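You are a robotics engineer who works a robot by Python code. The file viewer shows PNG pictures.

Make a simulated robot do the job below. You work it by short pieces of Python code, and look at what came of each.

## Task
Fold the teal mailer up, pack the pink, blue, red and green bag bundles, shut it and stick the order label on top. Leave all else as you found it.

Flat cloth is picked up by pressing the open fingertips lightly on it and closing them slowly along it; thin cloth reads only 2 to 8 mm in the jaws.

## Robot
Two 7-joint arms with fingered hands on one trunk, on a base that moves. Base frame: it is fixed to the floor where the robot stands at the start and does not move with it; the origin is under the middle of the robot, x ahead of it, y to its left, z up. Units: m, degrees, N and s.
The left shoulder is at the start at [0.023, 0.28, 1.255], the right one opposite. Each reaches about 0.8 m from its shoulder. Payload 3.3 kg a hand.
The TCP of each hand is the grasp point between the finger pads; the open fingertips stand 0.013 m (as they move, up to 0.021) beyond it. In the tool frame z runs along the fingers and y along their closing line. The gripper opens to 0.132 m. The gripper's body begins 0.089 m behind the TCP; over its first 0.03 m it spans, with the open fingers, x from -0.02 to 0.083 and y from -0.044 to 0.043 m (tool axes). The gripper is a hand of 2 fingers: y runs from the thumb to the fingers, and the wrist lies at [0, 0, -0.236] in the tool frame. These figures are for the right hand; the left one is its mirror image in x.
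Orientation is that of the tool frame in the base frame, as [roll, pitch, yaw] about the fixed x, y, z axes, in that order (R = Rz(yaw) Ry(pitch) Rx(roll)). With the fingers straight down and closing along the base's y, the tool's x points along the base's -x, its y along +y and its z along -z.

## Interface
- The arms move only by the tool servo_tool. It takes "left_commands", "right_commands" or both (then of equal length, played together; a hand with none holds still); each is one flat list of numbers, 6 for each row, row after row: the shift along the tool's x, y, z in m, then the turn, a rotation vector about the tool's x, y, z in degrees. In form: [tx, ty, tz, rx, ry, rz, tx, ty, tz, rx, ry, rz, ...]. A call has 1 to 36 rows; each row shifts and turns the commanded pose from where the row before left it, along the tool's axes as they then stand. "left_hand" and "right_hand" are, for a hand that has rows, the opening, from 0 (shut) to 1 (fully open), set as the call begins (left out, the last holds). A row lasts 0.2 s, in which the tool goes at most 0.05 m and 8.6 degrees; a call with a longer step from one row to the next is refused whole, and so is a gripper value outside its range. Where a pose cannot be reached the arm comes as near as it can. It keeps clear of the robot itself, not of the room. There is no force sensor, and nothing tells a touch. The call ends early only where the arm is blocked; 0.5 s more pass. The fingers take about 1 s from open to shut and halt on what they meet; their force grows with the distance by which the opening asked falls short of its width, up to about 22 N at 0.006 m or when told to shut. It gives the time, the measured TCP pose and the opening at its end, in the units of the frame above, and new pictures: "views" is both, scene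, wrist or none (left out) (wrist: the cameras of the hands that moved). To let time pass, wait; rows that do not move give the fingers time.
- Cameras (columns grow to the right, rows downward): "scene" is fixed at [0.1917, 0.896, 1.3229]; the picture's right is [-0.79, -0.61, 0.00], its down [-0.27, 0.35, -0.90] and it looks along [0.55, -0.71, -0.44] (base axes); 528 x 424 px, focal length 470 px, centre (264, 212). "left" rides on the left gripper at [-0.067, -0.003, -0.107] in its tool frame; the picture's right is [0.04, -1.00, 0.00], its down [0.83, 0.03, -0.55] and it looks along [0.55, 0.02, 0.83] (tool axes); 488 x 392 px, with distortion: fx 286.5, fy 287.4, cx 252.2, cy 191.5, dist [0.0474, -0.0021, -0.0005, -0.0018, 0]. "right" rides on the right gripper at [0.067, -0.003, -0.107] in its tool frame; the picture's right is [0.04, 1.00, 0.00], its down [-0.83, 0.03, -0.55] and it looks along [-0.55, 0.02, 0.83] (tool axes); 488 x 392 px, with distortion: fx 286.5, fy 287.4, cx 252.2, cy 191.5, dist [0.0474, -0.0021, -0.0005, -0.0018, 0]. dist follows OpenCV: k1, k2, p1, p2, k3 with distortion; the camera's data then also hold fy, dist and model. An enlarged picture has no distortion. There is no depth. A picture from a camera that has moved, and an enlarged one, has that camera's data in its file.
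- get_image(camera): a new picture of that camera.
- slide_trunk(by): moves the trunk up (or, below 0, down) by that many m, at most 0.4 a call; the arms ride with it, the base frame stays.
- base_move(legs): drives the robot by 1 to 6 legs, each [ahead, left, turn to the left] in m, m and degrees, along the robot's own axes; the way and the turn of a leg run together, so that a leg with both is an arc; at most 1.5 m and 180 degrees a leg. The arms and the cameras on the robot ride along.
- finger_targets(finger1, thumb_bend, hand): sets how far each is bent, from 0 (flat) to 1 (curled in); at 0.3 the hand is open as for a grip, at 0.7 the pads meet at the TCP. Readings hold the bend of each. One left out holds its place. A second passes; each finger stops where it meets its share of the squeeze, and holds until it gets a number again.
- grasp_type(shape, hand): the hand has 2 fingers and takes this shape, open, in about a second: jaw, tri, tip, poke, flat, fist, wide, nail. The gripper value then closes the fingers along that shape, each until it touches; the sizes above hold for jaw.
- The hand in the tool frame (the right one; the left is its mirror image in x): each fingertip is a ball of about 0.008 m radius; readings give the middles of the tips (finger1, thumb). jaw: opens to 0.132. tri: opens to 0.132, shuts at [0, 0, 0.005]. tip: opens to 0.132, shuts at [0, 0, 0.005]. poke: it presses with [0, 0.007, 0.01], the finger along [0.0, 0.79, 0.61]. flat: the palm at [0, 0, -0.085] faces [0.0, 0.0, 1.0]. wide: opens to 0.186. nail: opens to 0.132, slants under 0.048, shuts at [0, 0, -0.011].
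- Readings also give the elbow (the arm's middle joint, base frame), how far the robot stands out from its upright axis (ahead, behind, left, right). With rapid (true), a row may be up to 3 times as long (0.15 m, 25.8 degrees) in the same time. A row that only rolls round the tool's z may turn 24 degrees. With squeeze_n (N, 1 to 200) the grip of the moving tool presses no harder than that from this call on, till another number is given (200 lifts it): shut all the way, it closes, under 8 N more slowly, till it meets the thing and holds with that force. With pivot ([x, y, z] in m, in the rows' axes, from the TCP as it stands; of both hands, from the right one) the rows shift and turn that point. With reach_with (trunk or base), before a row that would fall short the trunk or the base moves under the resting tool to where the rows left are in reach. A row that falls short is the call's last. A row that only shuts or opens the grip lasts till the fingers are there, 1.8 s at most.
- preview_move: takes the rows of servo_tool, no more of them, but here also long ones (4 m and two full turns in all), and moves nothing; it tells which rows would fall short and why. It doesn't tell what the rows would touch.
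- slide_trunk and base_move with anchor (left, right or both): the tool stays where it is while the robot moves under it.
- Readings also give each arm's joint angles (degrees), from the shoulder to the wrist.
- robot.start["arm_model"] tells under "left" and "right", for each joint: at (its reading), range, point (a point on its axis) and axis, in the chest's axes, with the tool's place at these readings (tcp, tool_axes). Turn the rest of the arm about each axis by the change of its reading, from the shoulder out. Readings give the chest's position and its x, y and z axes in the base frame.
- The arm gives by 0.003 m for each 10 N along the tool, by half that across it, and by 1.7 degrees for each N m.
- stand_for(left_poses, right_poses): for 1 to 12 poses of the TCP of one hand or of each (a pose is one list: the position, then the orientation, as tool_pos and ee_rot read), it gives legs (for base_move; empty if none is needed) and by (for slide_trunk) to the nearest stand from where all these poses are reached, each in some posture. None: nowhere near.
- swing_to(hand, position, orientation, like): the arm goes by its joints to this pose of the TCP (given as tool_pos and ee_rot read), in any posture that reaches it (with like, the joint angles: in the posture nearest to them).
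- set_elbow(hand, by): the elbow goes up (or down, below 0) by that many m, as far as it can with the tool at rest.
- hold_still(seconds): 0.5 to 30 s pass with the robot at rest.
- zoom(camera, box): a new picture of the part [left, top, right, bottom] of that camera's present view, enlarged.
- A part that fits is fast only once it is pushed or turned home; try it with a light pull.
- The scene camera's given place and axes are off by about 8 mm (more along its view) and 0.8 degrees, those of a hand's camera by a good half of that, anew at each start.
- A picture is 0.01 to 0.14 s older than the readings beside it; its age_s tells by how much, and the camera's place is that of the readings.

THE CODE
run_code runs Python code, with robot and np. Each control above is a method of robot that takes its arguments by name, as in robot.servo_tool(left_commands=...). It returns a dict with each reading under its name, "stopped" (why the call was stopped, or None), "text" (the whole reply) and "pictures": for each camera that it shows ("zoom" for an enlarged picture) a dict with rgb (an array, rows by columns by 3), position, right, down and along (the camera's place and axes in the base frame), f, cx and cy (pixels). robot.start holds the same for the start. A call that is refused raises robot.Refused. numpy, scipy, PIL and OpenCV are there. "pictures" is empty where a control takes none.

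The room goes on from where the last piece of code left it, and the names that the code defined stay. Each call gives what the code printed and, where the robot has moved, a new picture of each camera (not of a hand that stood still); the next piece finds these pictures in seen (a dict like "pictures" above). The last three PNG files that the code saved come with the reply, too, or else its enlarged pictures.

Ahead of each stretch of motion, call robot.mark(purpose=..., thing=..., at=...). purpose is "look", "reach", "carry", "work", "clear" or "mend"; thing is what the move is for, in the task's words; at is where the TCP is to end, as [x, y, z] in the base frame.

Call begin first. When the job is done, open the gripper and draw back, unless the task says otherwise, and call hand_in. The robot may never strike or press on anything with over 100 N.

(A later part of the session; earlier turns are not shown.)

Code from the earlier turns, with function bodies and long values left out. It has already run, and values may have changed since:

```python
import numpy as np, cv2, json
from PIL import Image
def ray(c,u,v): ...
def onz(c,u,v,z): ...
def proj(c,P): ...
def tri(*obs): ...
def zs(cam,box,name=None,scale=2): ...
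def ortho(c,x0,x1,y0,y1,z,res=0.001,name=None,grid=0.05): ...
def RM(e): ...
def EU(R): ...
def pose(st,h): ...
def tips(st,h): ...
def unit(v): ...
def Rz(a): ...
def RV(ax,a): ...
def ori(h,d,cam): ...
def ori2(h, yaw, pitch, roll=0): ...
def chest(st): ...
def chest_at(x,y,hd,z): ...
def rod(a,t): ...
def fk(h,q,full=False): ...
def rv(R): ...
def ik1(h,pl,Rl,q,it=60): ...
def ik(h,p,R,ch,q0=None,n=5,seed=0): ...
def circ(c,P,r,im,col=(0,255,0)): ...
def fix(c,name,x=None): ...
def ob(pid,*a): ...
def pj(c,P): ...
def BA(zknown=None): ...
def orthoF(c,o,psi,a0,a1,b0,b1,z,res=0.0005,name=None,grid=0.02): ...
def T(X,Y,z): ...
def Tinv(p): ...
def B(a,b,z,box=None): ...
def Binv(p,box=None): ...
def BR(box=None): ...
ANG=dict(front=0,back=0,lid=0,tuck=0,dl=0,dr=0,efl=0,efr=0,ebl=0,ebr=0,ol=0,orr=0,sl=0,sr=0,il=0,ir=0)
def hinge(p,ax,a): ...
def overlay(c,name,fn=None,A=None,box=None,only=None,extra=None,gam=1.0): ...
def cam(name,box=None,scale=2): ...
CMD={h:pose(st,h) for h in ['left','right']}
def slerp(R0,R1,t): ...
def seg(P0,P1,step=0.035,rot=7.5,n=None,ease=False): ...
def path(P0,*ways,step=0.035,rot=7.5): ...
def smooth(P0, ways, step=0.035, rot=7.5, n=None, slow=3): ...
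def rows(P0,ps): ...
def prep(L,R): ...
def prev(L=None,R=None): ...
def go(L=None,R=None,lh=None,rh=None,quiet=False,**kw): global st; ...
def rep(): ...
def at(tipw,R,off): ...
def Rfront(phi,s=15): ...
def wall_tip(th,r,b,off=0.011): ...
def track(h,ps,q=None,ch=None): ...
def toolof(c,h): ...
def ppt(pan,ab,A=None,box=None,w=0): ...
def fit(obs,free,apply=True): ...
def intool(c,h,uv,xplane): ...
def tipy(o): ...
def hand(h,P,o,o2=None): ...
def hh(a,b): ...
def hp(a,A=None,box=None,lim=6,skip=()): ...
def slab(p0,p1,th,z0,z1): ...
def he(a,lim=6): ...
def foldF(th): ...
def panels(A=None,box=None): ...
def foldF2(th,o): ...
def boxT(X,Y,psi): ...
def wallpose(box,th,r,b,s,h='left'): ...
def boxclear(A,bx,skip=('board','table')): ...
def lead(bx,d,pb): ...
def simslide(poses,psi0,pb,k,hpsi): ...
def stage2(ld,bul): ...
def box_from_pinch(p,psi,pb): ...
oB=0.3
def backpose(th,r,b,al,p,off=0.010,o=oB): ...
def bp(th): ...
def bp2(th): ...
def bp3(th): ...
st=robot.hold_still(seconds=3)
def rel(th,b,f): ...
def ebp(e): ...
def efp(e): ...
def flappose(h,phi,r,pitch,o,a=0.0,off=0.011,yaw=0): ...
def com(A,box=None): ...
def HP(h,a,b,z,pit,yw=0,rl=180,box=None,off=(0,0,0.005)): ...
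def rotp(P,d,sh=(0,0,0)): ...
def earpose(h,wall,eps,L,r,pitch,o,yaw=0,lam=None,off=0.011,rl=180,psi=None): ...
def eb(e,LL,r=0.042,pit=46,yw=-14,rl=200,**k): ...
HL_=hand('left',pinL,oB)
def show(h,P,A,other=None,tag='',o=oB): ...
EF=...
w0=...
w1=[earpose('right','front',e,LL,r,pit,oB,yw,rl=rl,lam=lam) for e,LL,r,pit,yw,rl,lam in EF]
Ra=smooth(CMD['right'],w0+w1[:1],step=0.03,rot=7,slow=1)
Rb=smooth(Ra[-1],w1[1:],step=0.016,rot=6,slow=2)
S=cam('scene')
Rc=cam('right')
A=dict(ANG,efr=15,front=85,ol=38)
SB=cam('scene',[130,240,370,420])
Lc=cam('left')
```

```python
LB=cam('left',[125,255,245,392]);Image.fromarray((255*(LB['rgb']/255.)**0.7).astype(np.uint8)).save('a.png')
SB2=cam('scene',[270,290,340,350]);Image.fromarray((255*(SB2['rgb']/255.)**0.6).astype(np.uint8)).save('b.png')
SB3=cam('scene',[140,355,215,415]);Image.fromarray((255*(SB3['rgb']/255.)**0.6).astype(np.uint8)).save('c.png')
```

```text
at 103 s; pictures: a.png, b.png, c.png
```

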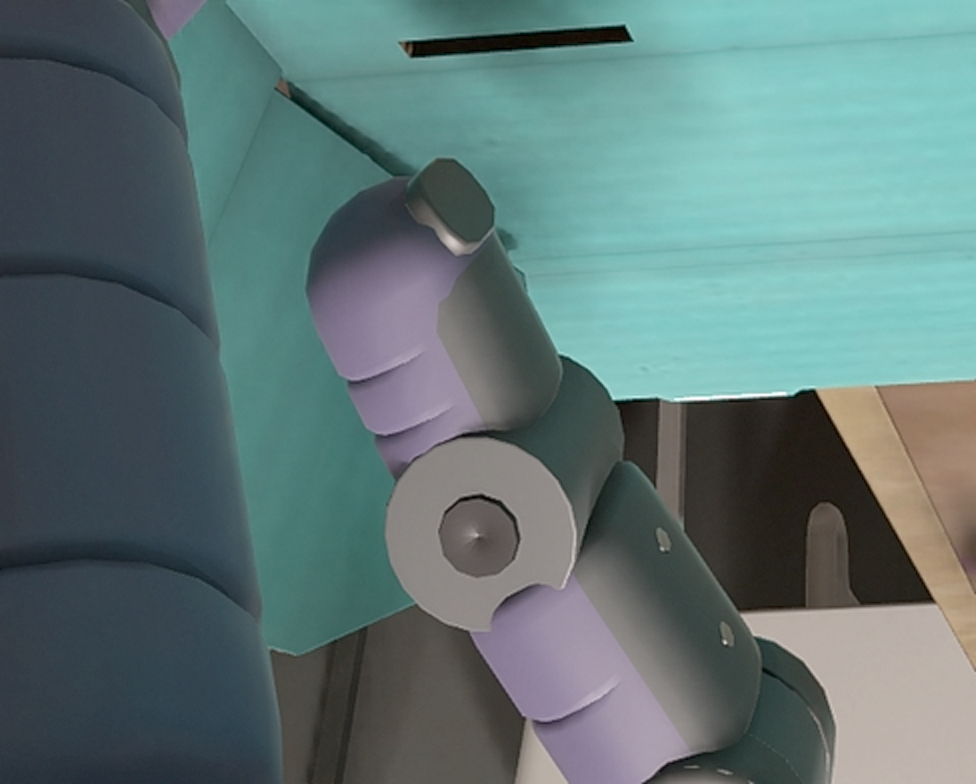

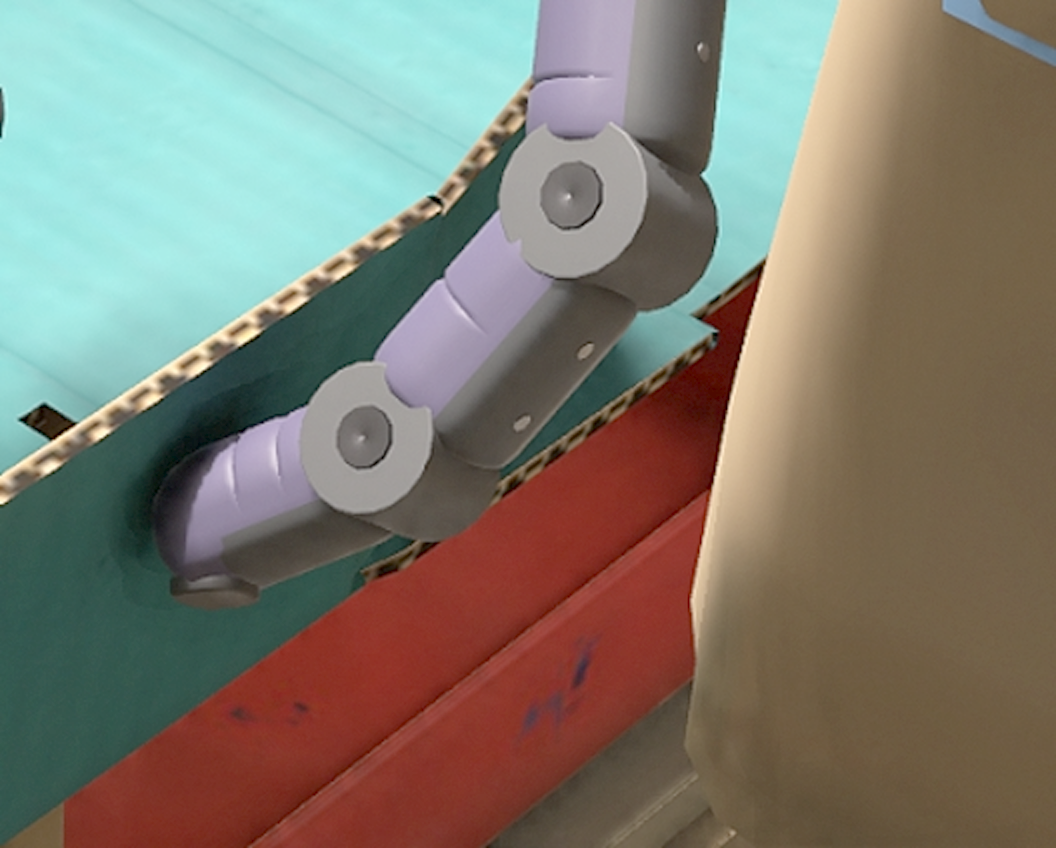

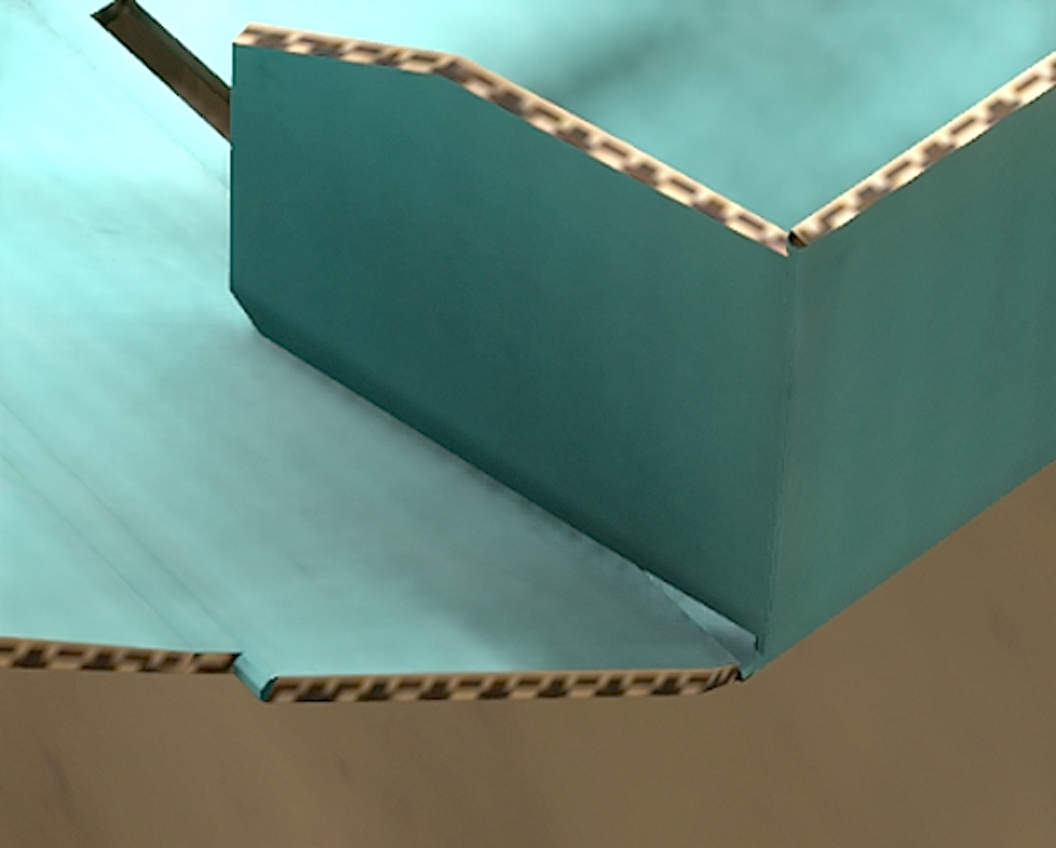

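```python
ANG.update(front=82,efr=15,ol=38)
fit([('scene',SB,(291,620),'front',(-.1325,.1005,-.0015)),('scene',SB2,(437,205),'front',(-.1325,-.1005,-.0015)),('left',LB,(290,652),'efr',(-.114,-.166)),('scene',SB3,(243,35),'efl',(-.114,.166,-.0015)),('scene',SB3,(270,690),'ol',(-.0705,.1675,-.0015))],['front','efr','efl','ol'])
print([np.round(Binv(t),3) for t in tips(st,'right')])
EF2=[(22,.050,.021,38,0,178,62),(35,.053,.018,37,0,178,58),(50,.053,.018,37,0,178,55),(70,.052,.019,38,0,178,51),(95,.050,.022,40,0,178,46),(120,.048,.025,43,0,180,40),(140,.047,.027,46,0,180,35),(152,.047,.028,48,0,180,32)]
for e,LL,r,pit,yw,rl,lam in EF2:
    A=dict(ANG,efr=max(e,0),front=lam);P=earpose('right','front',e,LL,r,pit,oB,yw,rl=rl,lam=lam);show('right',P,A,HL_,str(e))
```

```text
delta {'front': np.float64(-1.5), 'efr': np.float64(-24.0), 'efl': np.float64(2.5), 'ol': np.float64(0.8)} res mm [  0.3  -0.2   0.1  -0.7   0.2 -12.9   0.2   0.2  -0.   -0. ]
{'c': array([0.6003, 0.4879]), 'psi': np.float64(-6.86799470692074)} [ 0.0159 -0.0715  0.    ] {'front': 80.5, 'back': 38.0, 'lid': -4.0, 'efl': 75.5, 'efr': -9.0, 'ebl': 74.0, 'ebr': 75.0, 'ol': 38.8}
[array([-0.085, -0.063,  0.041]), array([-0.031, -0.063,  0.042])]
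22 [-0.043 -0.154  0.026] | [('efr', 'f1 tip', 0)] | [] | (135, 'th tip', 'f1 tip')
35 [-0.032 -0.153  0.03 ] | [('efr', 'f1 tip', 0)] | [] | (134, 'th tip', 'f1 tip')
50 [-0.024 -0.145  0.037] | [('efr', 'f1 tip', 0)] | [] | (128, 'th tip', 'f1 tip')
70 [-0.018 -0.131  0.046] | [('efr', 'f1 tip', 0)] | [] | (116, 'th tip', 'f1 l2')
95 [-0.02  -0.109  0.053] | [('efr', 'f1 tip', 0)] | [] | (97, 'th tip', 'f1 l2')
120 [-0.031 -0.088  0.053] | [('efr', 'f1 tip', 0)] | [] | (77, 'th tip', 'f1 l1')
140 [-0.042 -0.074  0.048] | [('efr', 'f1 tip', 0)] | [] | (62, 'th tip', 'f1 l1')
152 [-0.049 -0.067  0.043] | [('efr', 'f1 tip', 0)] | [] | (54, 'th tip', 'f1 l1')
at 103 s; pictures: none, as the robot has not moved
```

```python
ANG['efr']=15
fit([('left',LB,(290,652),'efr',(-.1275,-.141)),('scene',SB2,(528,88),'efr',(-.1285,-.128,-.0015))],['efr'])
w2=[earpose('right','front',e,LL,r,pit,oB,yw,rl=rl,lam=lam) for e,LL,r,pit,yw,rl,lam in EF2]
mid=HP('right',-0.058,-0.112,0.034,43,0,179)
Ra=smooth(CMD['right'],[mid,w2[0]],step=0.025,rot=6,slow=0)
for i,P in enumerate(Ra): show('right',P,dict(ANG,front=75),HL_,str(i))
Rb=smooth(Ra[-1],w2[1:4],step=0.012,rot=6,slow=1)
prev(None,Ra+Rb)
```

```text
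delta {'efr': np.float64(-5.1)} res mm [1.  2.5 3.5 1.1]
{'c': array([0.6003, 0.4879]), 'psi': np.float64(-6.86799470692074)} [ 0.0159 -0.0715  0.    ] {'front': 80.5, 'back': 38.0, 'lid': -4.0, 'efl': 75.5, 'efr': 9.9, 'ebl': 74.0, 'ebr': 75.0, 'ol': 38.8}
0 [-0.057 -0.089  0.041] | [('front', 'f1 tip', -4), ('efr', 'f1 l2', -2)] | [] | (77, 'th tip', 'f1 l1')
1 [-0.056 -0.112  0.037] | [('front', 'f1 tip', 1), ('efr', 'f1 tip', -3)] | [] | (98, 'th tip', 'f1 l2')
2 [-0.051 -0.133  0.032] | [('efr', 'f1 tip', -3)] | [] | (117, 'th tip', 'f1 l2')
3 [-0.043 -0.154  0.026] | [('efr', 'f1 tip', -6)] | [] | (135, 'th tip', 'f1 tip')
8 rows | every row is in reach
right fingertips at the last pose, as now bent (base frame): [[0.54, 0.367, 0.857], [0.594, 0.361, 0.859]]
at 103 s; pictures: scene
```

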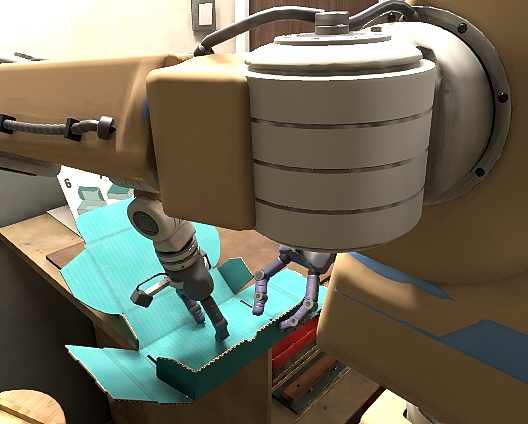

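```python
mid=HP('right',-0.064,-0.115,0.033,43,0,179);mid2=HP('right',-0.056,-0.150,0.025,39,0,178)
Ra=smooth(CMD['right'],[mid,mid2],step=0.025,rot=6,slow=1)
Rb=smooth(Ra[-1],w2[:4],step=0.012,rot=6,slow=1)
robot.mark(purpose='mend',thing='teal mailer: crease the right front ear, pushing lower and nearer its tip',at=list(map(float,w2[3][0])))
go(None,Ra+Rb)
A=dict(ANG,efr=70,front=51,ol=44)
S=cam('scene',[130,240,370,420]);overlay(S,'scene','a.png',A=A);Lc=cam('left');overlay(Lc,'left','c.png',A=A)
```

```text
t 105.1 chest [0.2518, 0.421, 1.2526] stopped None
  left [0.624  0.4814 0.8282] err mm [-1.1 -0.6  8.2] deg [ 0.1  0.2 -0.3] gap 0.0397 q [87.7, 15.7, -118.7, 90.9, -46.6, 2.3, -21.8] el [0.5824, 0.7264, 1.2224]
  right [0.5636 0.3619 0.8611] err mm [-3.2  1.4  2.1] deg [ 0.4 -0.2  0.1] gap 0.0404 q [71.9, 35.7, -115.7, 104.4, -10.5, 2.6, -34.9] el [0.4605, -0.0301, 1.16]
at 105 s; pictures: scene, right, a.png, c.png
```

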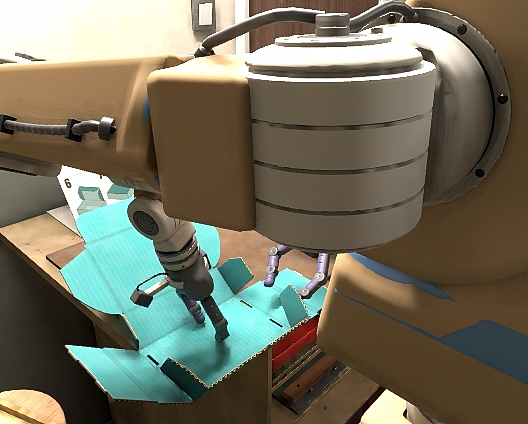

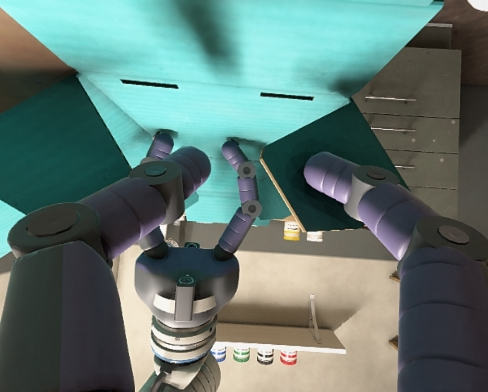

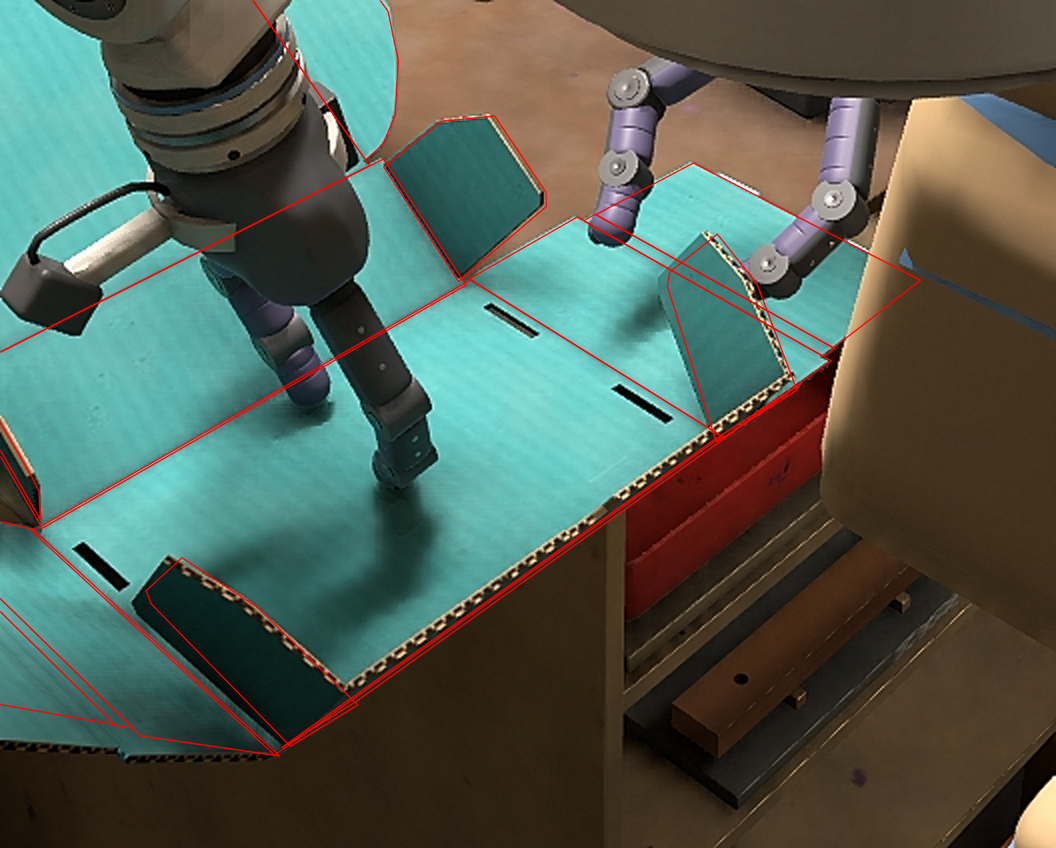

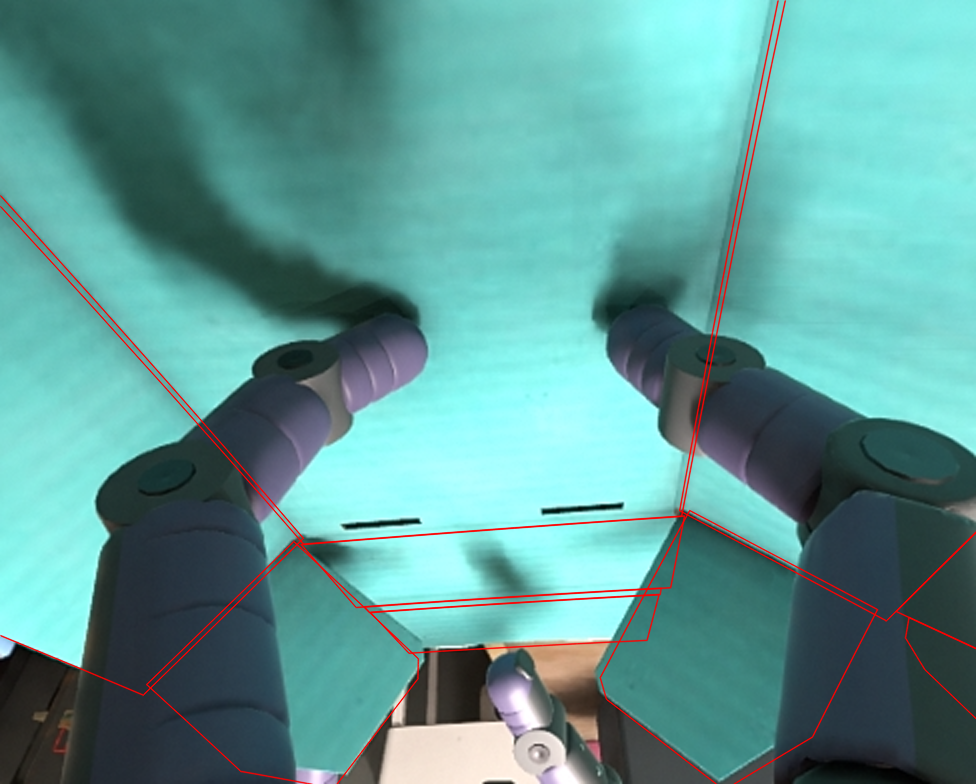

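```python
EF3=[(95,.050,.021,40,0,178,51),(120,.048,.023,43,0,180,46),(140,.047,.025,46,0,180,42),(154,.047,.026,48,0,180,39)]
w3=[earpose('right','front',e,LL,r,pit,oB,yw,rl=rl,lam=lam) for e,LL,r,pit,yw,rl,lam in EF3]
Rb=smooth(CMD['right'],w3,step=0.014,rot=6,slow=1)
robot.mark(purpose='work',thing='teal mailer: crease the right front ear',at=list(map(float,w3[-1][0])))
go(None,Rb)
ANG.update(ol=39)
A=dict(ANG,efr=152,front=42)
S=cam('scene',[130,240,370,420]);overlay(S,'scene','a.png',A=A);Rc=cam('right');overlay(Rc,'right','c.png',A=A)
```

```text
t 106.8 chest [0.2519, 0.4215, 1.2527] stopped None
  left [0.6241 0.4814 0.8279] err mm [-1.  -0.6  7.9] deg [-0.1 -0.1 -0.2] gap 0.0397 q [87.7, 15.8, -118.7, 91.2, -46.5, 1.9, -21.7] el [0.5872, 0.7264, 1.2229]
  right [0.5477 0.4286 0.8557] err mm [-1.7  0.8  1.3] deg [ 0.2 -0.2  0.3] gap 0.0398 q [74.8, 19.8, -112.8, 105.3, -22.9, -12.8, -18.8] el [0.5009, 0.0411, 1.1653]
at 107 s; pictures: scene, right, a.png, c.png
```

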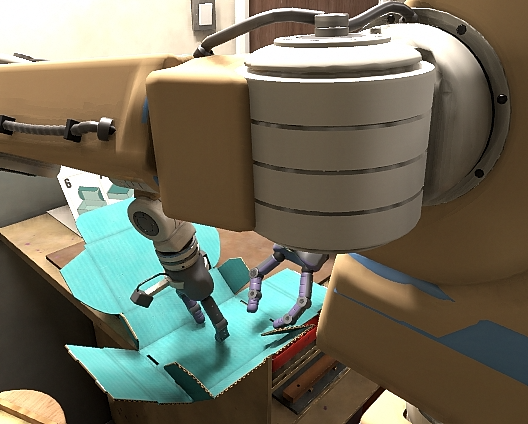

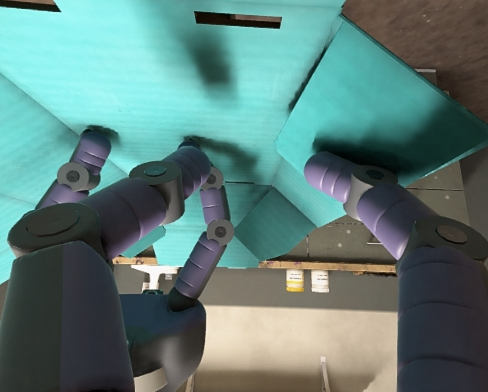

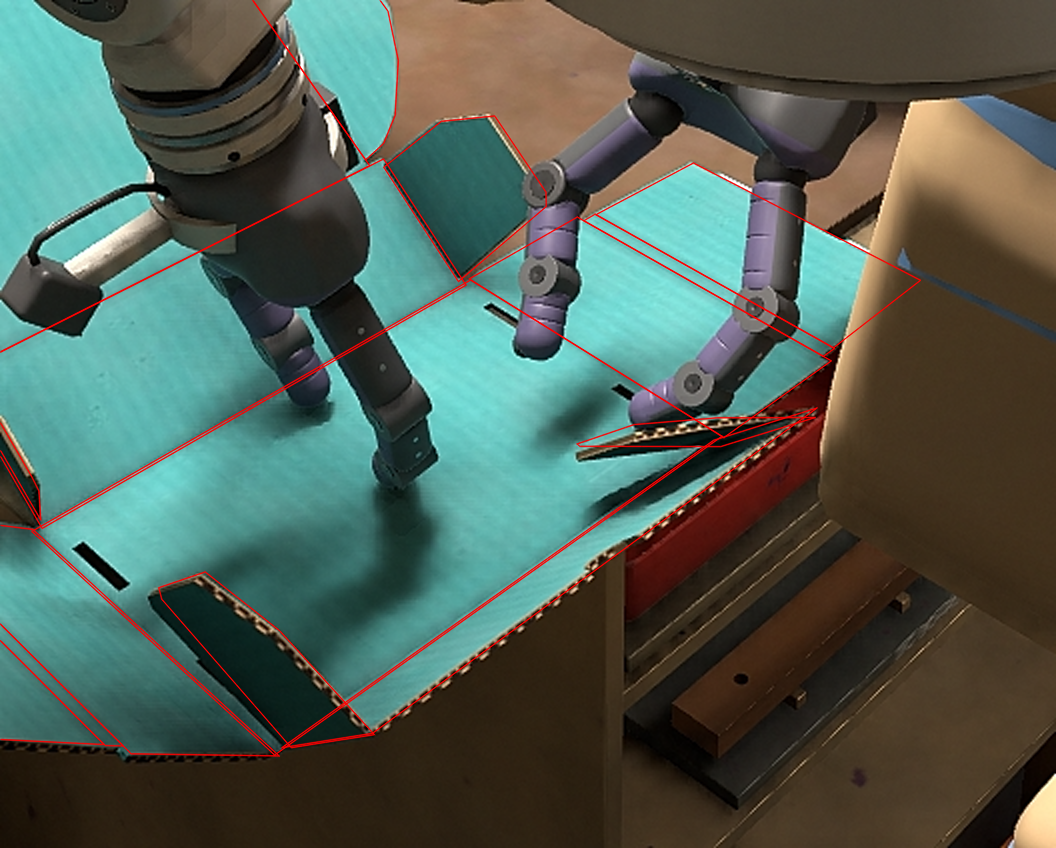

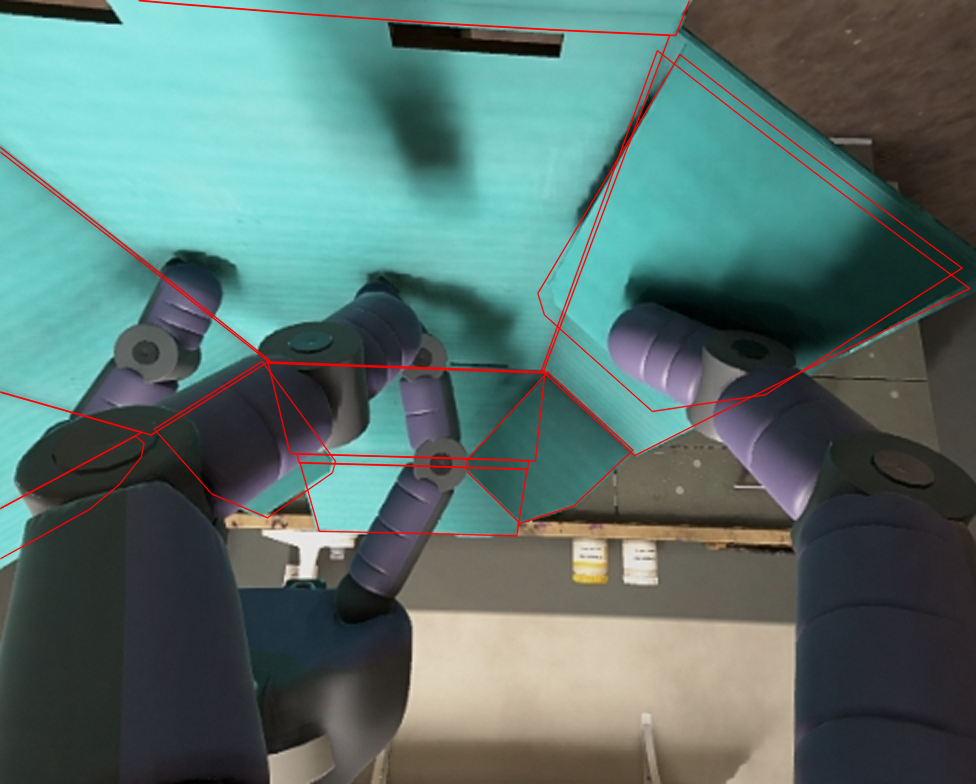

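```python
ANG.update(efr=77,front=44,back=38)
def oo(ty): return (ty-0.0082)/0.066
def VP(b,z,pit,ty,a=0.0,yw=0,rl=180):
    zt=np.interp(ty,[.074,.101],[.005,-.013]);return HP('right',a,b,z,pit,yw,rl,off=(0,0,zt))
def lift(P,ty,wall,lam0):
    H=hand('right',P,oo(ty));keep={'back':('back','ebr','dr','lid'),'front':('front','efr')}[wall]
    skip=[k for k in panels() if k not in keep]
    for lam in np.arange(lam0,100,1.0):
        c=hp(H,dict(ANG,**{wall:lam}),lim=0,skip=skip)
        if not c: return lam,hp(H,dict(ANG,**{wall:lam}),lim=1.5,skip=skip)
    return None,c
lb,lf=38,44
for b,z,pit,ty in [(-0.125,0.010,42,.101),(-0.11,0.009,42,.101),(-0.103,0.009,42,.101),(-0.098,0.010,42,.101),(-0.094,0.014,40,.101),(-0.092,0.022,37,.101),(-0.09,0.032,33,.101),(-0.09,0.04,30,.101),(-0.088,0.04,30,.092),(-0.086,0.04,30,.085),(-0.085,0.04,30,.083)]:
    P=VP(b,z,pit,ty);lb_,cb=lift(P,ty,'back',lb);lf_,cf=lift(P,ty,'front',lf);lb=lb_ or lb;lf=lf_ or lf;H=hand('right',P,oo(ty))
    print(b,z,pit,ty,np.round(Binv(P[0]),3),lb_,cb,lf_,cf,'|',hp(H,dict(ANG,back=lb,front=lf),lim=8,skip=('back','front','ebr','efr')),he(H,lim=12))
for rl in (90,270):
    P=HP('left',0.025,0.02,0.002,90,0,rl);print(rl,BR().T@P[1][:,0]*-1,BR().T@P[1][:,1],ik('left',P[0],P[1],chest(st),np.array(st['left_joint angles'])))
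```

```text
-0.125 0.01 42 0.101 [-0.    -0.115  0.001] 38.0 [] 44.0 [] | [('ir', 'cam', 8)] [('board', 'th tip', 5)]
-0.11 0.009 42 0.101 [ 0.  -0.1  0. ] 38.0 [] 44.0 [] | [('ir', 'cam', 4)] [('board', 'th tip', 4)]
-0.103 0.009 42 0.101 [ 0.    -0.093  0.   ] 39.0 [('back', 'th l2', 0), ('ebr', 'th l2', 0)] 44.0 [('efr', 'f1 l2', 1)] | [('ir', 'cam', 4)] [('board', 'th tip', 4)]
-0.098 0.01 42 0.101 [ 0.    -0.088  0.001] 53.0 [('back', 'th l2', 1), ('ebr', 'th l2', 0)] 53.0 [('front', 'f1 l2', 1), ('efr', 'f1 l2', 0)] | [('ir', 'cam', 5)] [('board', 'th tip', 5)]
-0.094 0.014 40 0.101 [ 0.    -0.084  0.006] 63.0 [('back', 'th l2', 0), ('ebr', 'th l2', 0)] 63.0 [('front', 'f1 l2', 0), ('efr', 'f1 l2', 0)] | [('ir', 'cam', 4)] [('board', 'cam', 8)]
-0.092 0.022 37 0.101 [ 0.    -0.082  0.014] 69.0 [('back', 'th l2', 0), ('ebr', 'th l1', 0)] 69.0 [('front', 'f1 l2', 0), ('efr', 'f1 l1', 0)] | [('ir', 'cam', 6)] [('board', 'cam', 9)]
-0.09 0.032 33 0.101 [-0.    -0.079  0.025] 74.0 [('back', 'th l2', 0), ('ebr', 'th l1', 0)] 74.0 [('front', 'f1 l2', 0), ('efr', 'f1 l1', 0)] | [('ir', 'cam', 8)] [('board', 'cam', 11)]
-0.09 0.04 30 0.101 [-0.    -0.079  0.034] 76.0 [('back', 'th l2', 0), ('ebr', 'th l1', 1)] 76.0 [('front', 'f1 l2', 0), ('efr', 'f1 l1', 1)] | [('dr', 'th l1', 5)] []
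-0.088 0.04 30 0.092 [ 0.    -0.082  0.037] 85.0 [('back', 'th l2', 0), ('ebr', 'th l1', 1)] 85.0 [('front', 'f1 l2', 0), ('efr', 'f1 l1', 1)] | [('dr', 'th l1', 5)] []
-0.086 0.04 30 0.085 [ 0.    -0.084  0.039] 93.0 [('back', 'th l2', 1), ('ebr', 'th l1', 1)] 93.0 [('front', 'f1 l2', 1), ('efr', 'f1 l1', 1)] | [('dr', 'th l1', 5)] []
-0.085 0.04 30 0.083 [ 0.    -0.084  0.039] 95.0 [('back', 'th l2', 1), ('ebr', 'th l1', 1)] 95.0 [('front', 'f1 l2', 1), ('efr', 'f1 l1', 1)] | [('dr', 'th l1', 4)] []
90 [-1. -0.  0.] [ 0. -1.  0.] (20, array([  86,    7, -115,   84,  -64,   -2,   76]), array([0.58, 0.68, 1.22]))
270 [ 1.  0. -0.] [-0.  1. -0.] (21, array([  86,    7, -116,   84,  -63,   -2, -104]), array([0.58, 0.68, 1.22]))
at 107 s; pictures: none, as the robot has not moved
```

```python
wr=[earpose('right','front',125,.048,.023,46,oB,0,rl=180,lam=44,off=0.013),HP('right',-0.016,-0.122,0.056,45,0,180),HP('right',0.0,-0.156,0.034,43,0,180)]
Rr=smooth(CMD['right'],wr,step=0.022,rot=6,slow=2)
upL=(CMD['left'][0]+[0,0,0.02],CMD['left'][1])
pin2=HP('left',0.025,0.02,0.002,90,0,90);hov2=HP('left',0.025,0.02,0.022,90,0,90)
Ll=[CMD['left']]*4+[upL]+seg(upL,hov2,rot=8.3)+seg(hov2,pin2,n=3)
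print(len(Rr),len(Ll))
for i,P in enumerate(Rr): show('right',P,ANG,HL_,str(i))
for i,P in enumerate(Ll[4:]): show('left',P,ANG,hand('right',Rr[min(i+4,len(Rr)-1)],oB),str(i))
prev(Ll,Rr)
```

```text
7 20
0 [-0.033 -0.08   0.047] | [('efr', 'f1 l1', -4)] | [] | (67, 'th tip', 'f1 l1')
1 [-0.025 -0.095  0.053] | [('efr', 'f1 l1', -10)] | [] | (84, 'th tip', 'f1 l2')
2 [-0.019 -0.112  0.056] | [('efr', 'f1 l2', -8)] | [] | (102, 'th tip', 'f1 l2')
3 [-0.013 -0.13   0.054] | [('efr', 'f1 tip', 3)] | [] | (119, 'th tip', 'f1 l2')
4 [-0.007 -0.145  0.047] | [] | [] | (130, 'th tip', 'th l2')
5 [-0.002 -0.155  0.041] | [] | [] | (137, 'th tip', 'th tip')
6 [ 0.    -0.16   0.037] | [] | [] | (140, 'th tip', 'th tip')
0 [ 0.025 -0.003  0.027] | [] | [] | (124, 'th tip', 'th tip')
1 [ 0.025 -0.001  0.027] | [] | [] | (135, 'f1 l2', 'f1 tip')
2 [0.025 0.001 0.027] | [] | [] | (137, 'f1 l2', 'f1 tip')
3 [0.025 0.003 0.027] | [] | [] | (134, 'f1 l2', 'f1 tip')
4 [0.025 0.005 0.027] | [] | [] | (131, 'f1 l1', 'f1 tip')
5 [0.025 0.007 0.027] | [] | [] | (128, 'f1 l1', 'f1 tip')
6 [0.025 0.009 0.027] | [] | [] | (125, 'f1 l1', 'f1 tip')
7 [0.025 0.01  0.027] | [] | [] | (122, 'f1 l0', 'f1 tip')
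8 [0.025 0.012 0.027] | [] | [] | (120, 'f1 l0', 'f1 tip')
9 [0.025 0.014 0.027] | [] | [] | (118, 'f1 l0', 'th tip')
10 [0.025 0.016 0.027] | [] | [] | (115, 'f1 l0', 'th tip')
11 [0.025 0.018 0.027] | [] | [] | (114, 'f1 l0', 'th tip')
12 [0.025 0.02  0.027] | [] | [] | (113, 'f1 l0', 'th tip')
13 [0.025 0.02  0.02 ] | [] | [('board', 'f1 tip', 11)] | (112, 'f1 l0', 'th tip')
14 [0.025 0.02  0.014] | [('base', 'f1 tip', 1)] | [('board', 'f1 tip', 4), ('table', 'f1 tip', 14)] | (110, 'f1 l0', 'th tip')
15 [0.025 0.02  0.007] | [('base', 'f1 tip', -6)] | [('board', 'f1 tip', -3), ('table', 'f1 tip', 7)] | (109, 'f1 l0', 'th tip')
20 rows | every row is in reach
left fingertips at the last pose, as now bent (base frame): [[0.624, 0.477, 0.814], [0.63, 0.532, 0.814]]
right fingertips at the last pose, as now bent (base frame): [[0.552, 0.337, 0.848], [0.608, 0.329, 0.849]]
at 107 s; pictures: scene
```

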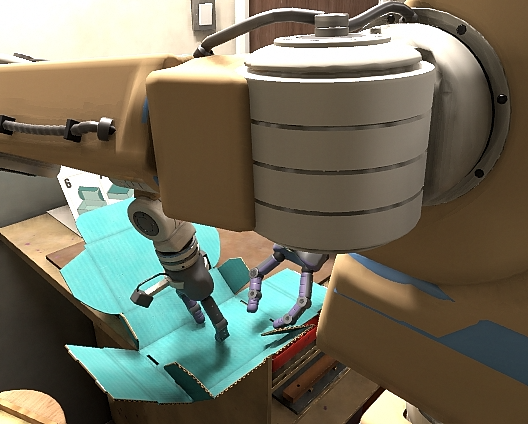

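```python
pin2=HP('left',0.025,0.02,0.003,90,0,90)
Ll=[CMD['left']]*5+[upL]+seg(upL,hov2,rot=8.3)+seg(hov2,pin2,n=3)
robot.mark(purpose='reach',thing='teal mailer: hold the base, right hand to the front and back walls',at=list(map(float,VP(-0.112,0.0095,42,.101)[0])))
go(Ll,Rr)
st=robot.grasp_type(shape='wide',hand='right');rep()
print([np.round(Binv(t),4) for t in tips(st,'right')],{k:v for k,v in st.items() if 'right' in k and ('bend' in k or 'finger' in k)})
S=cam('scene',[130,240,370,420]);overlay(S,'scene','a.png');Rc=cam('right');overlay(Rc,'right','c.png')
```

```text
t 112.0 chest [0.2513, 0.4216, 1.2551] stopped None
  left [0.6273 0.5028 0.8268] err mm [-0.2 -2.   5.6] deg [ 0.4  0.2 -0.2] gap 0.0412 q [81.4, 8.5, -106.1, 83.4, -71.8, -7.2, 73.7] el [0.5857, 0.6875, 1.2026]
  right [0.5795 0.3304 0.8516] err mm [-1.7  1.   1. ] deg [0.2 0.3 0. ] gap 0.0397 q [74.4, 36.6, -115.5, 101.5, -16.3, 4.9, -32.1] el [0.4604, -0.0325, 1.1747]
t 112.9 chest [0.2512, 0.4217, 1.2551] stopped None
  left [0.6273 0.5026 0.8272] err mm [-0.2 -2.2  6. ] deg [-0.1  0.4 -0.2] gap 0.0395 q [81.4, 8.8, -106.0, 83.7, -71.5, -7.1, 73.6] el [0.5821, 0.6875, 1.2015]
  right [0.5796 0.3304 0.8517] err mm [-1.6  1.   1.1] deg [ 0.2  0.2 -0. ] gap 0.1524 q [74.5, 36.6, -115.5, 101.5, -16.4, 4.9, -32.1] el [0.4604, -0.0325, 1.1747]
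[array([-0.1024, -0.1672,  0.0464]), array([ 0.0952, -0.1656,  0.0435])] {'right_finger_gap': 0.1524, 'right_bend': [0.05, 0.32], 'right_fingertips': [[0.0003, 0.1007, -0.0112], [0.0005, -0.0969, -0.0086]]}
at 113 s; pictures: scene, right, left, a.png, c.png
```

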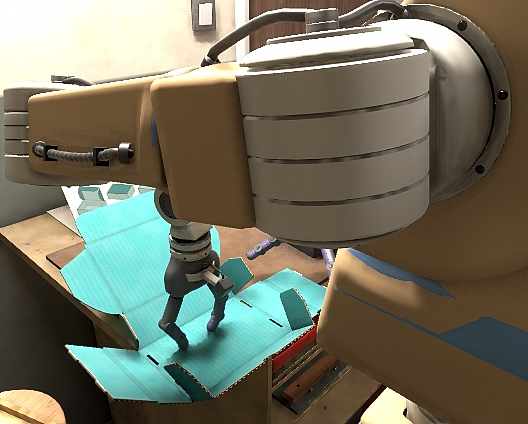

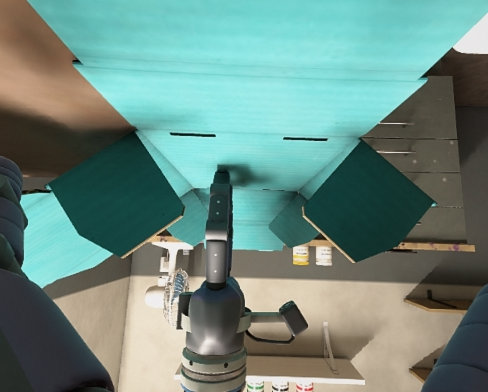

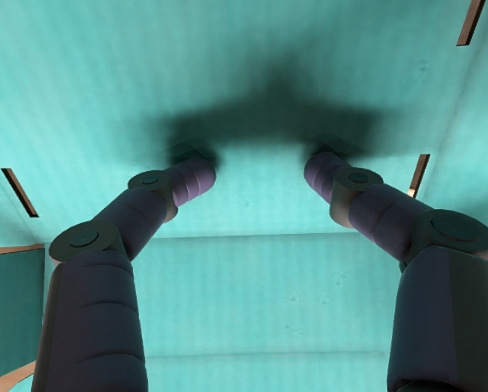

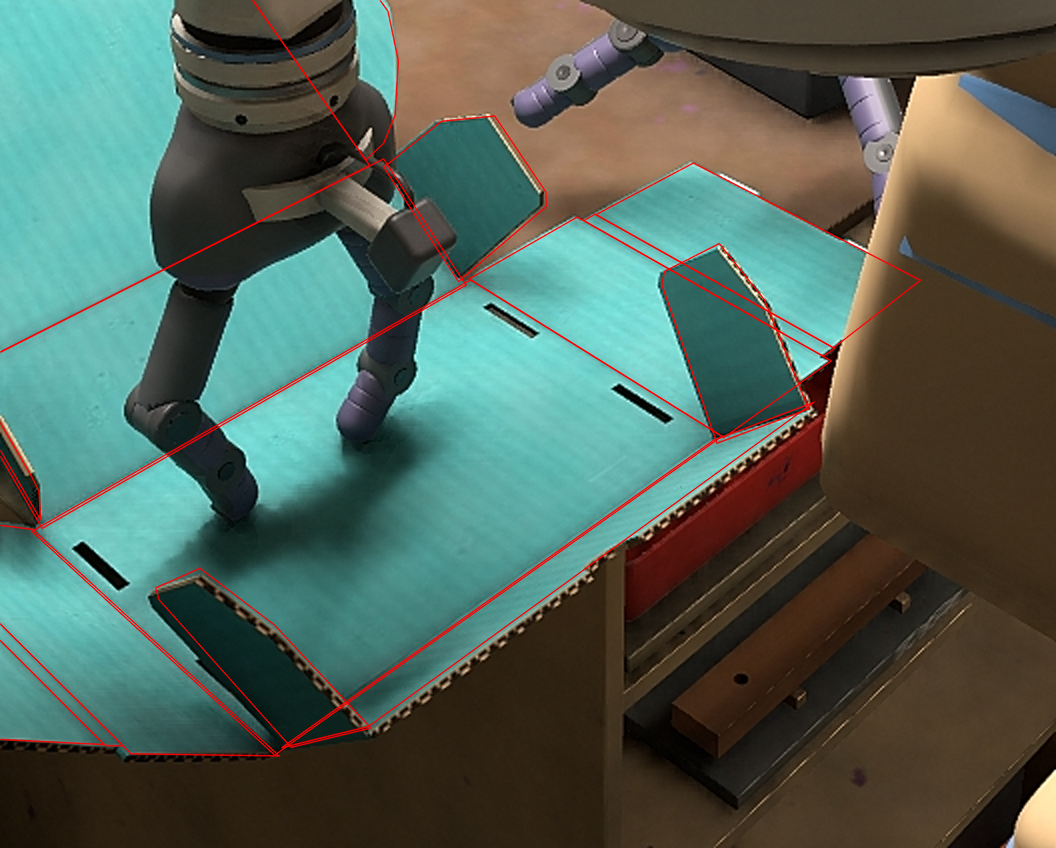

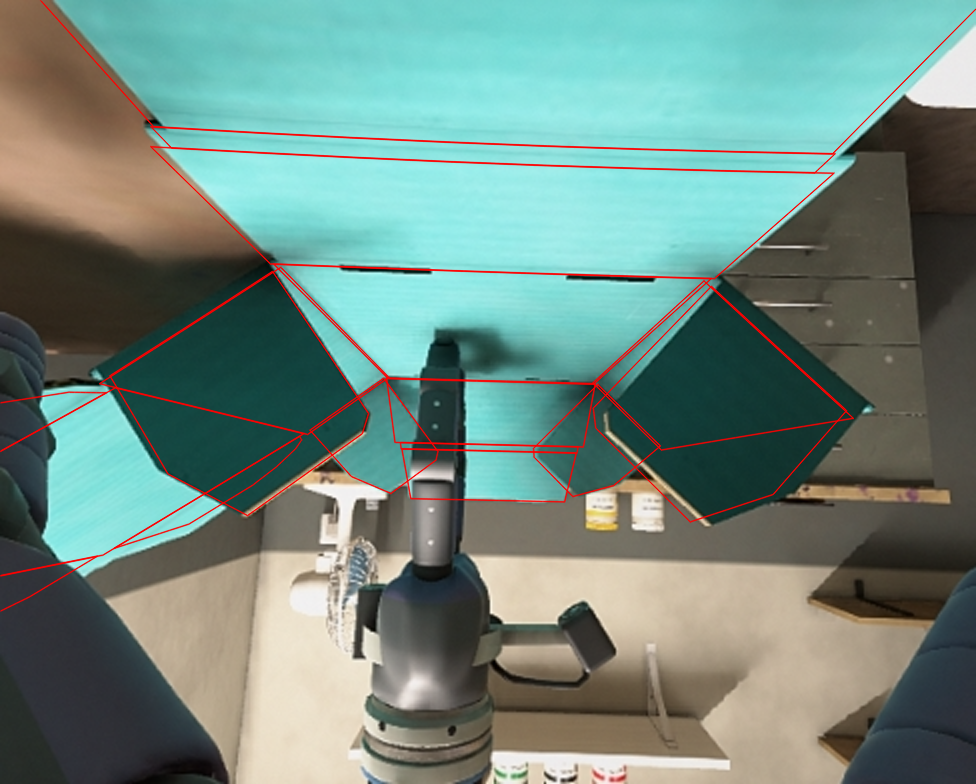

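```python
ANG.update(front=42.5,efl=77)
Rr=smooth(CMD['right'],[VP(-0.13,0.013,42.5,.101,a=0.001),VP(-0.107,0.0085,42.5,.101,a=0.001)],step=0.02,slow=2)
go(None,Rr,rh=1.0)
print([np.round(Binv(t),4) for t in tips(st,'right')],{k:v for k,v in st.items() if 'right' in k and ('bend' in k or 'finger' in k)})
S=cam('scene',[200,240,340,350]);overlay(S,'scene','a.png');Rc=cam('right');overlay(Rc,'right','c.png',gam=0.7)
```

```text
t 114.5 chest [0.253, 0.4212, 1.2557] stopped None
  left [0.6265 0.5045 0.8267] err mm [-1.  -0.3  5.5] deg [ 0.  -0.  -0.2] gap 0.0395 q [81.4, 8.9, -106.1, 84.1, -71.6, -7.6, 73.9] el [0.5866, 0.6877, 1.1997]
  right [0.5868 0.3937 0.8146] err mm [-2.8  2.6  1.7] deg [0.  0.1 0. ] gap 0.1847 q [67.6, 24.2, -113.6, 90.5, -14.3, 2.2, -32.0] el [0.4822, 0.021, 1.1361]
[array([-0.1028, -0.1041,  0.0091]), array([ 0.0991, -0.1074,  0.0113])] {'right_finger_gap': 0.1847, 'right_bend': [0.03, 0.0], 'right_fingertips': [[0.0004, 0.1007, -0.0117], [0.0009, -0.1012, -0.0158]]}
at 115 s; pictures: scene, right, a.png, c.png
```

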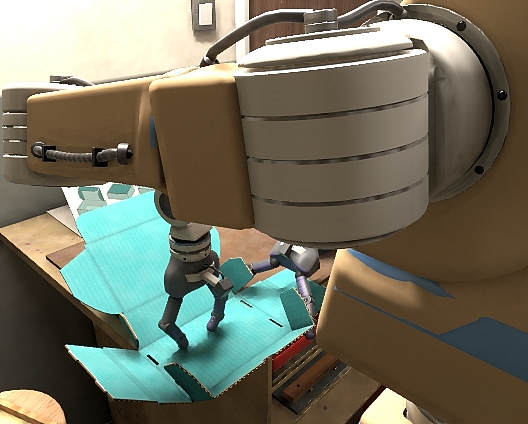

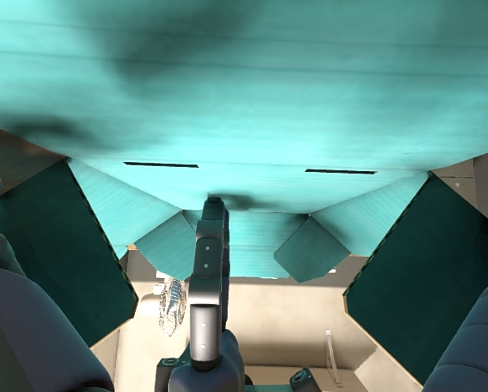

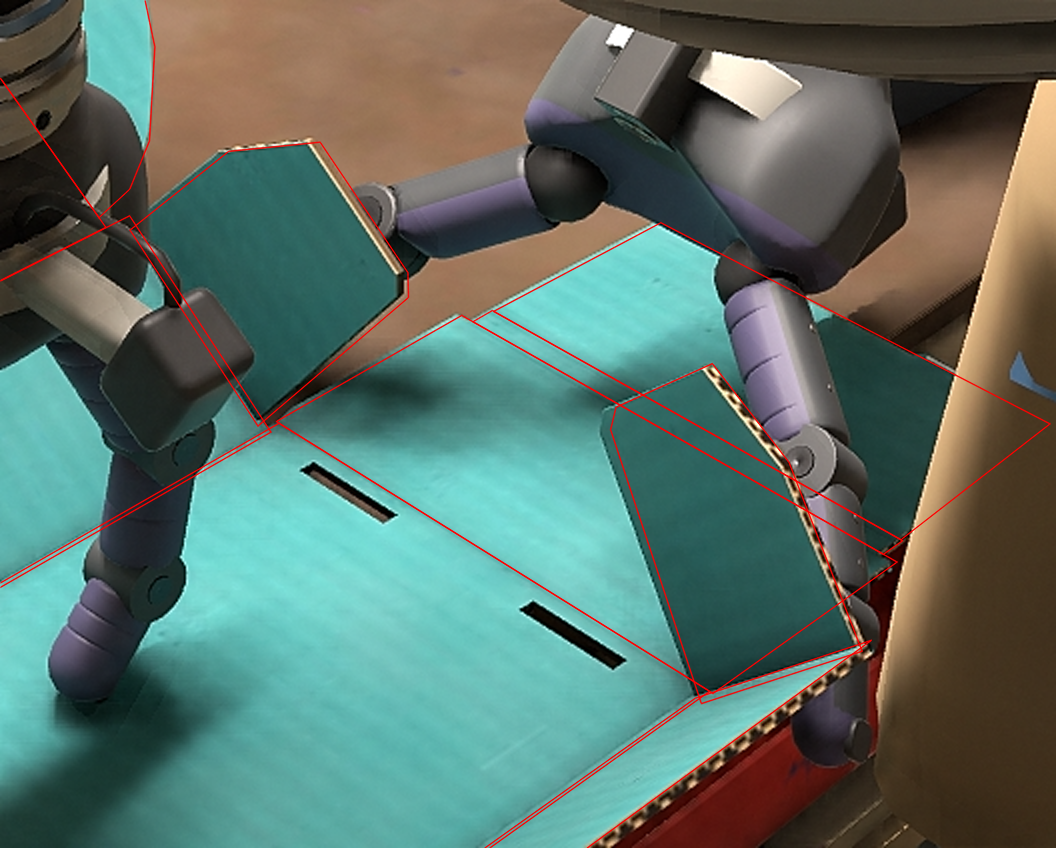

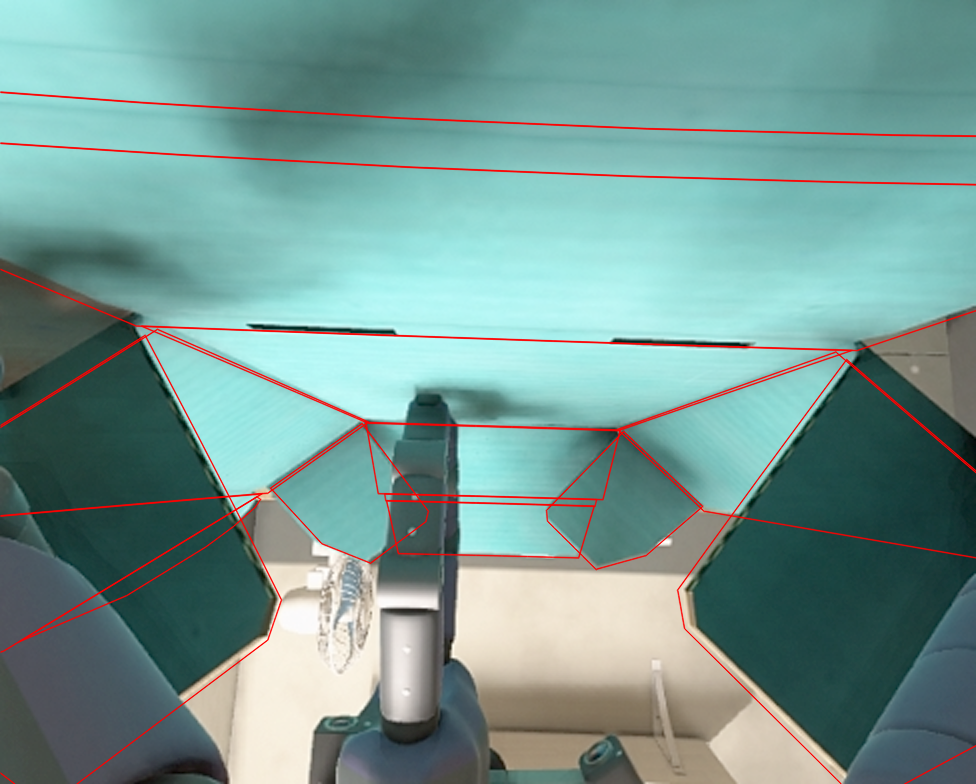

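```python
a0=0.003
wv=[VP(-0.099,0.010,42,.101,a=a0),VP(-0.094,0.016,39.5,.101,a=a0),VP(-0.092,0.028,35,.101,a=a0),VP(-0.092,0.037,31,.101,a=a0)]
Rr=smooth(CMD['right'],wv,step=0.006,rot=3,slow=1);print(len(Rr))
robot.mark(purpose='work',thing='teal mailer: stand the front and back walls up',at=list(map(float,wv[-1][0])))
go(None,Rr[:4],quiet=True);go(None,Rr[4:],rh=0.92)
print([np.round(Binv(t),4) for t in tips(st,'right')],{k:v for k,v in st.items() if 'right' in k and ('bend' in k or 'finger' in k)})
A=dict(ANG,front=82,back=82)
S=cam('scene',[120,160,380,420]);overlay(S,'scene','a.png',A=A);Rc=cam('right');overlay(Rc,'right','c.png',gam=0.7,A=A)
```

```text
7
t 117.0 chest [0.2521, 0.42, 1.2572] stopped None
  left [0.6281 0.5034 0.8285] err mm [ 0.6 -1.4  7.3] deg [-0.3 -0.1 -0.3] gap 0.0395 q [81.4, 9.2, -106.0, 84.3, -71.3, -7.6, 73.7] el [0.5853, 0.6917, 1.2009]
  right [0.5927 0.4033 0.8428] err mm [-0.9 -4.  -0.7] deg [ 0.2 -0.3 -0.4] gap 0.1452 q [64.2, 27.4, -112.5, 89.8, -4.5, 10.0, -35.5] el [0.4685, 0.0063, 1.1231]
[array([-0.0754, -0.0824,  0.0289]), array([ 0.0833, -0.0845,  0.0296])] {'right_finger_gap': 0.1452, 'right_bend': [0.27, 0.18], 'right_fingertips': [[-0.0007, 0.078, 0.0018], [-0.0002, -0.0807, 0.0011]]}
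at 117 s; pictures: scene, right, a.png, c.png
```

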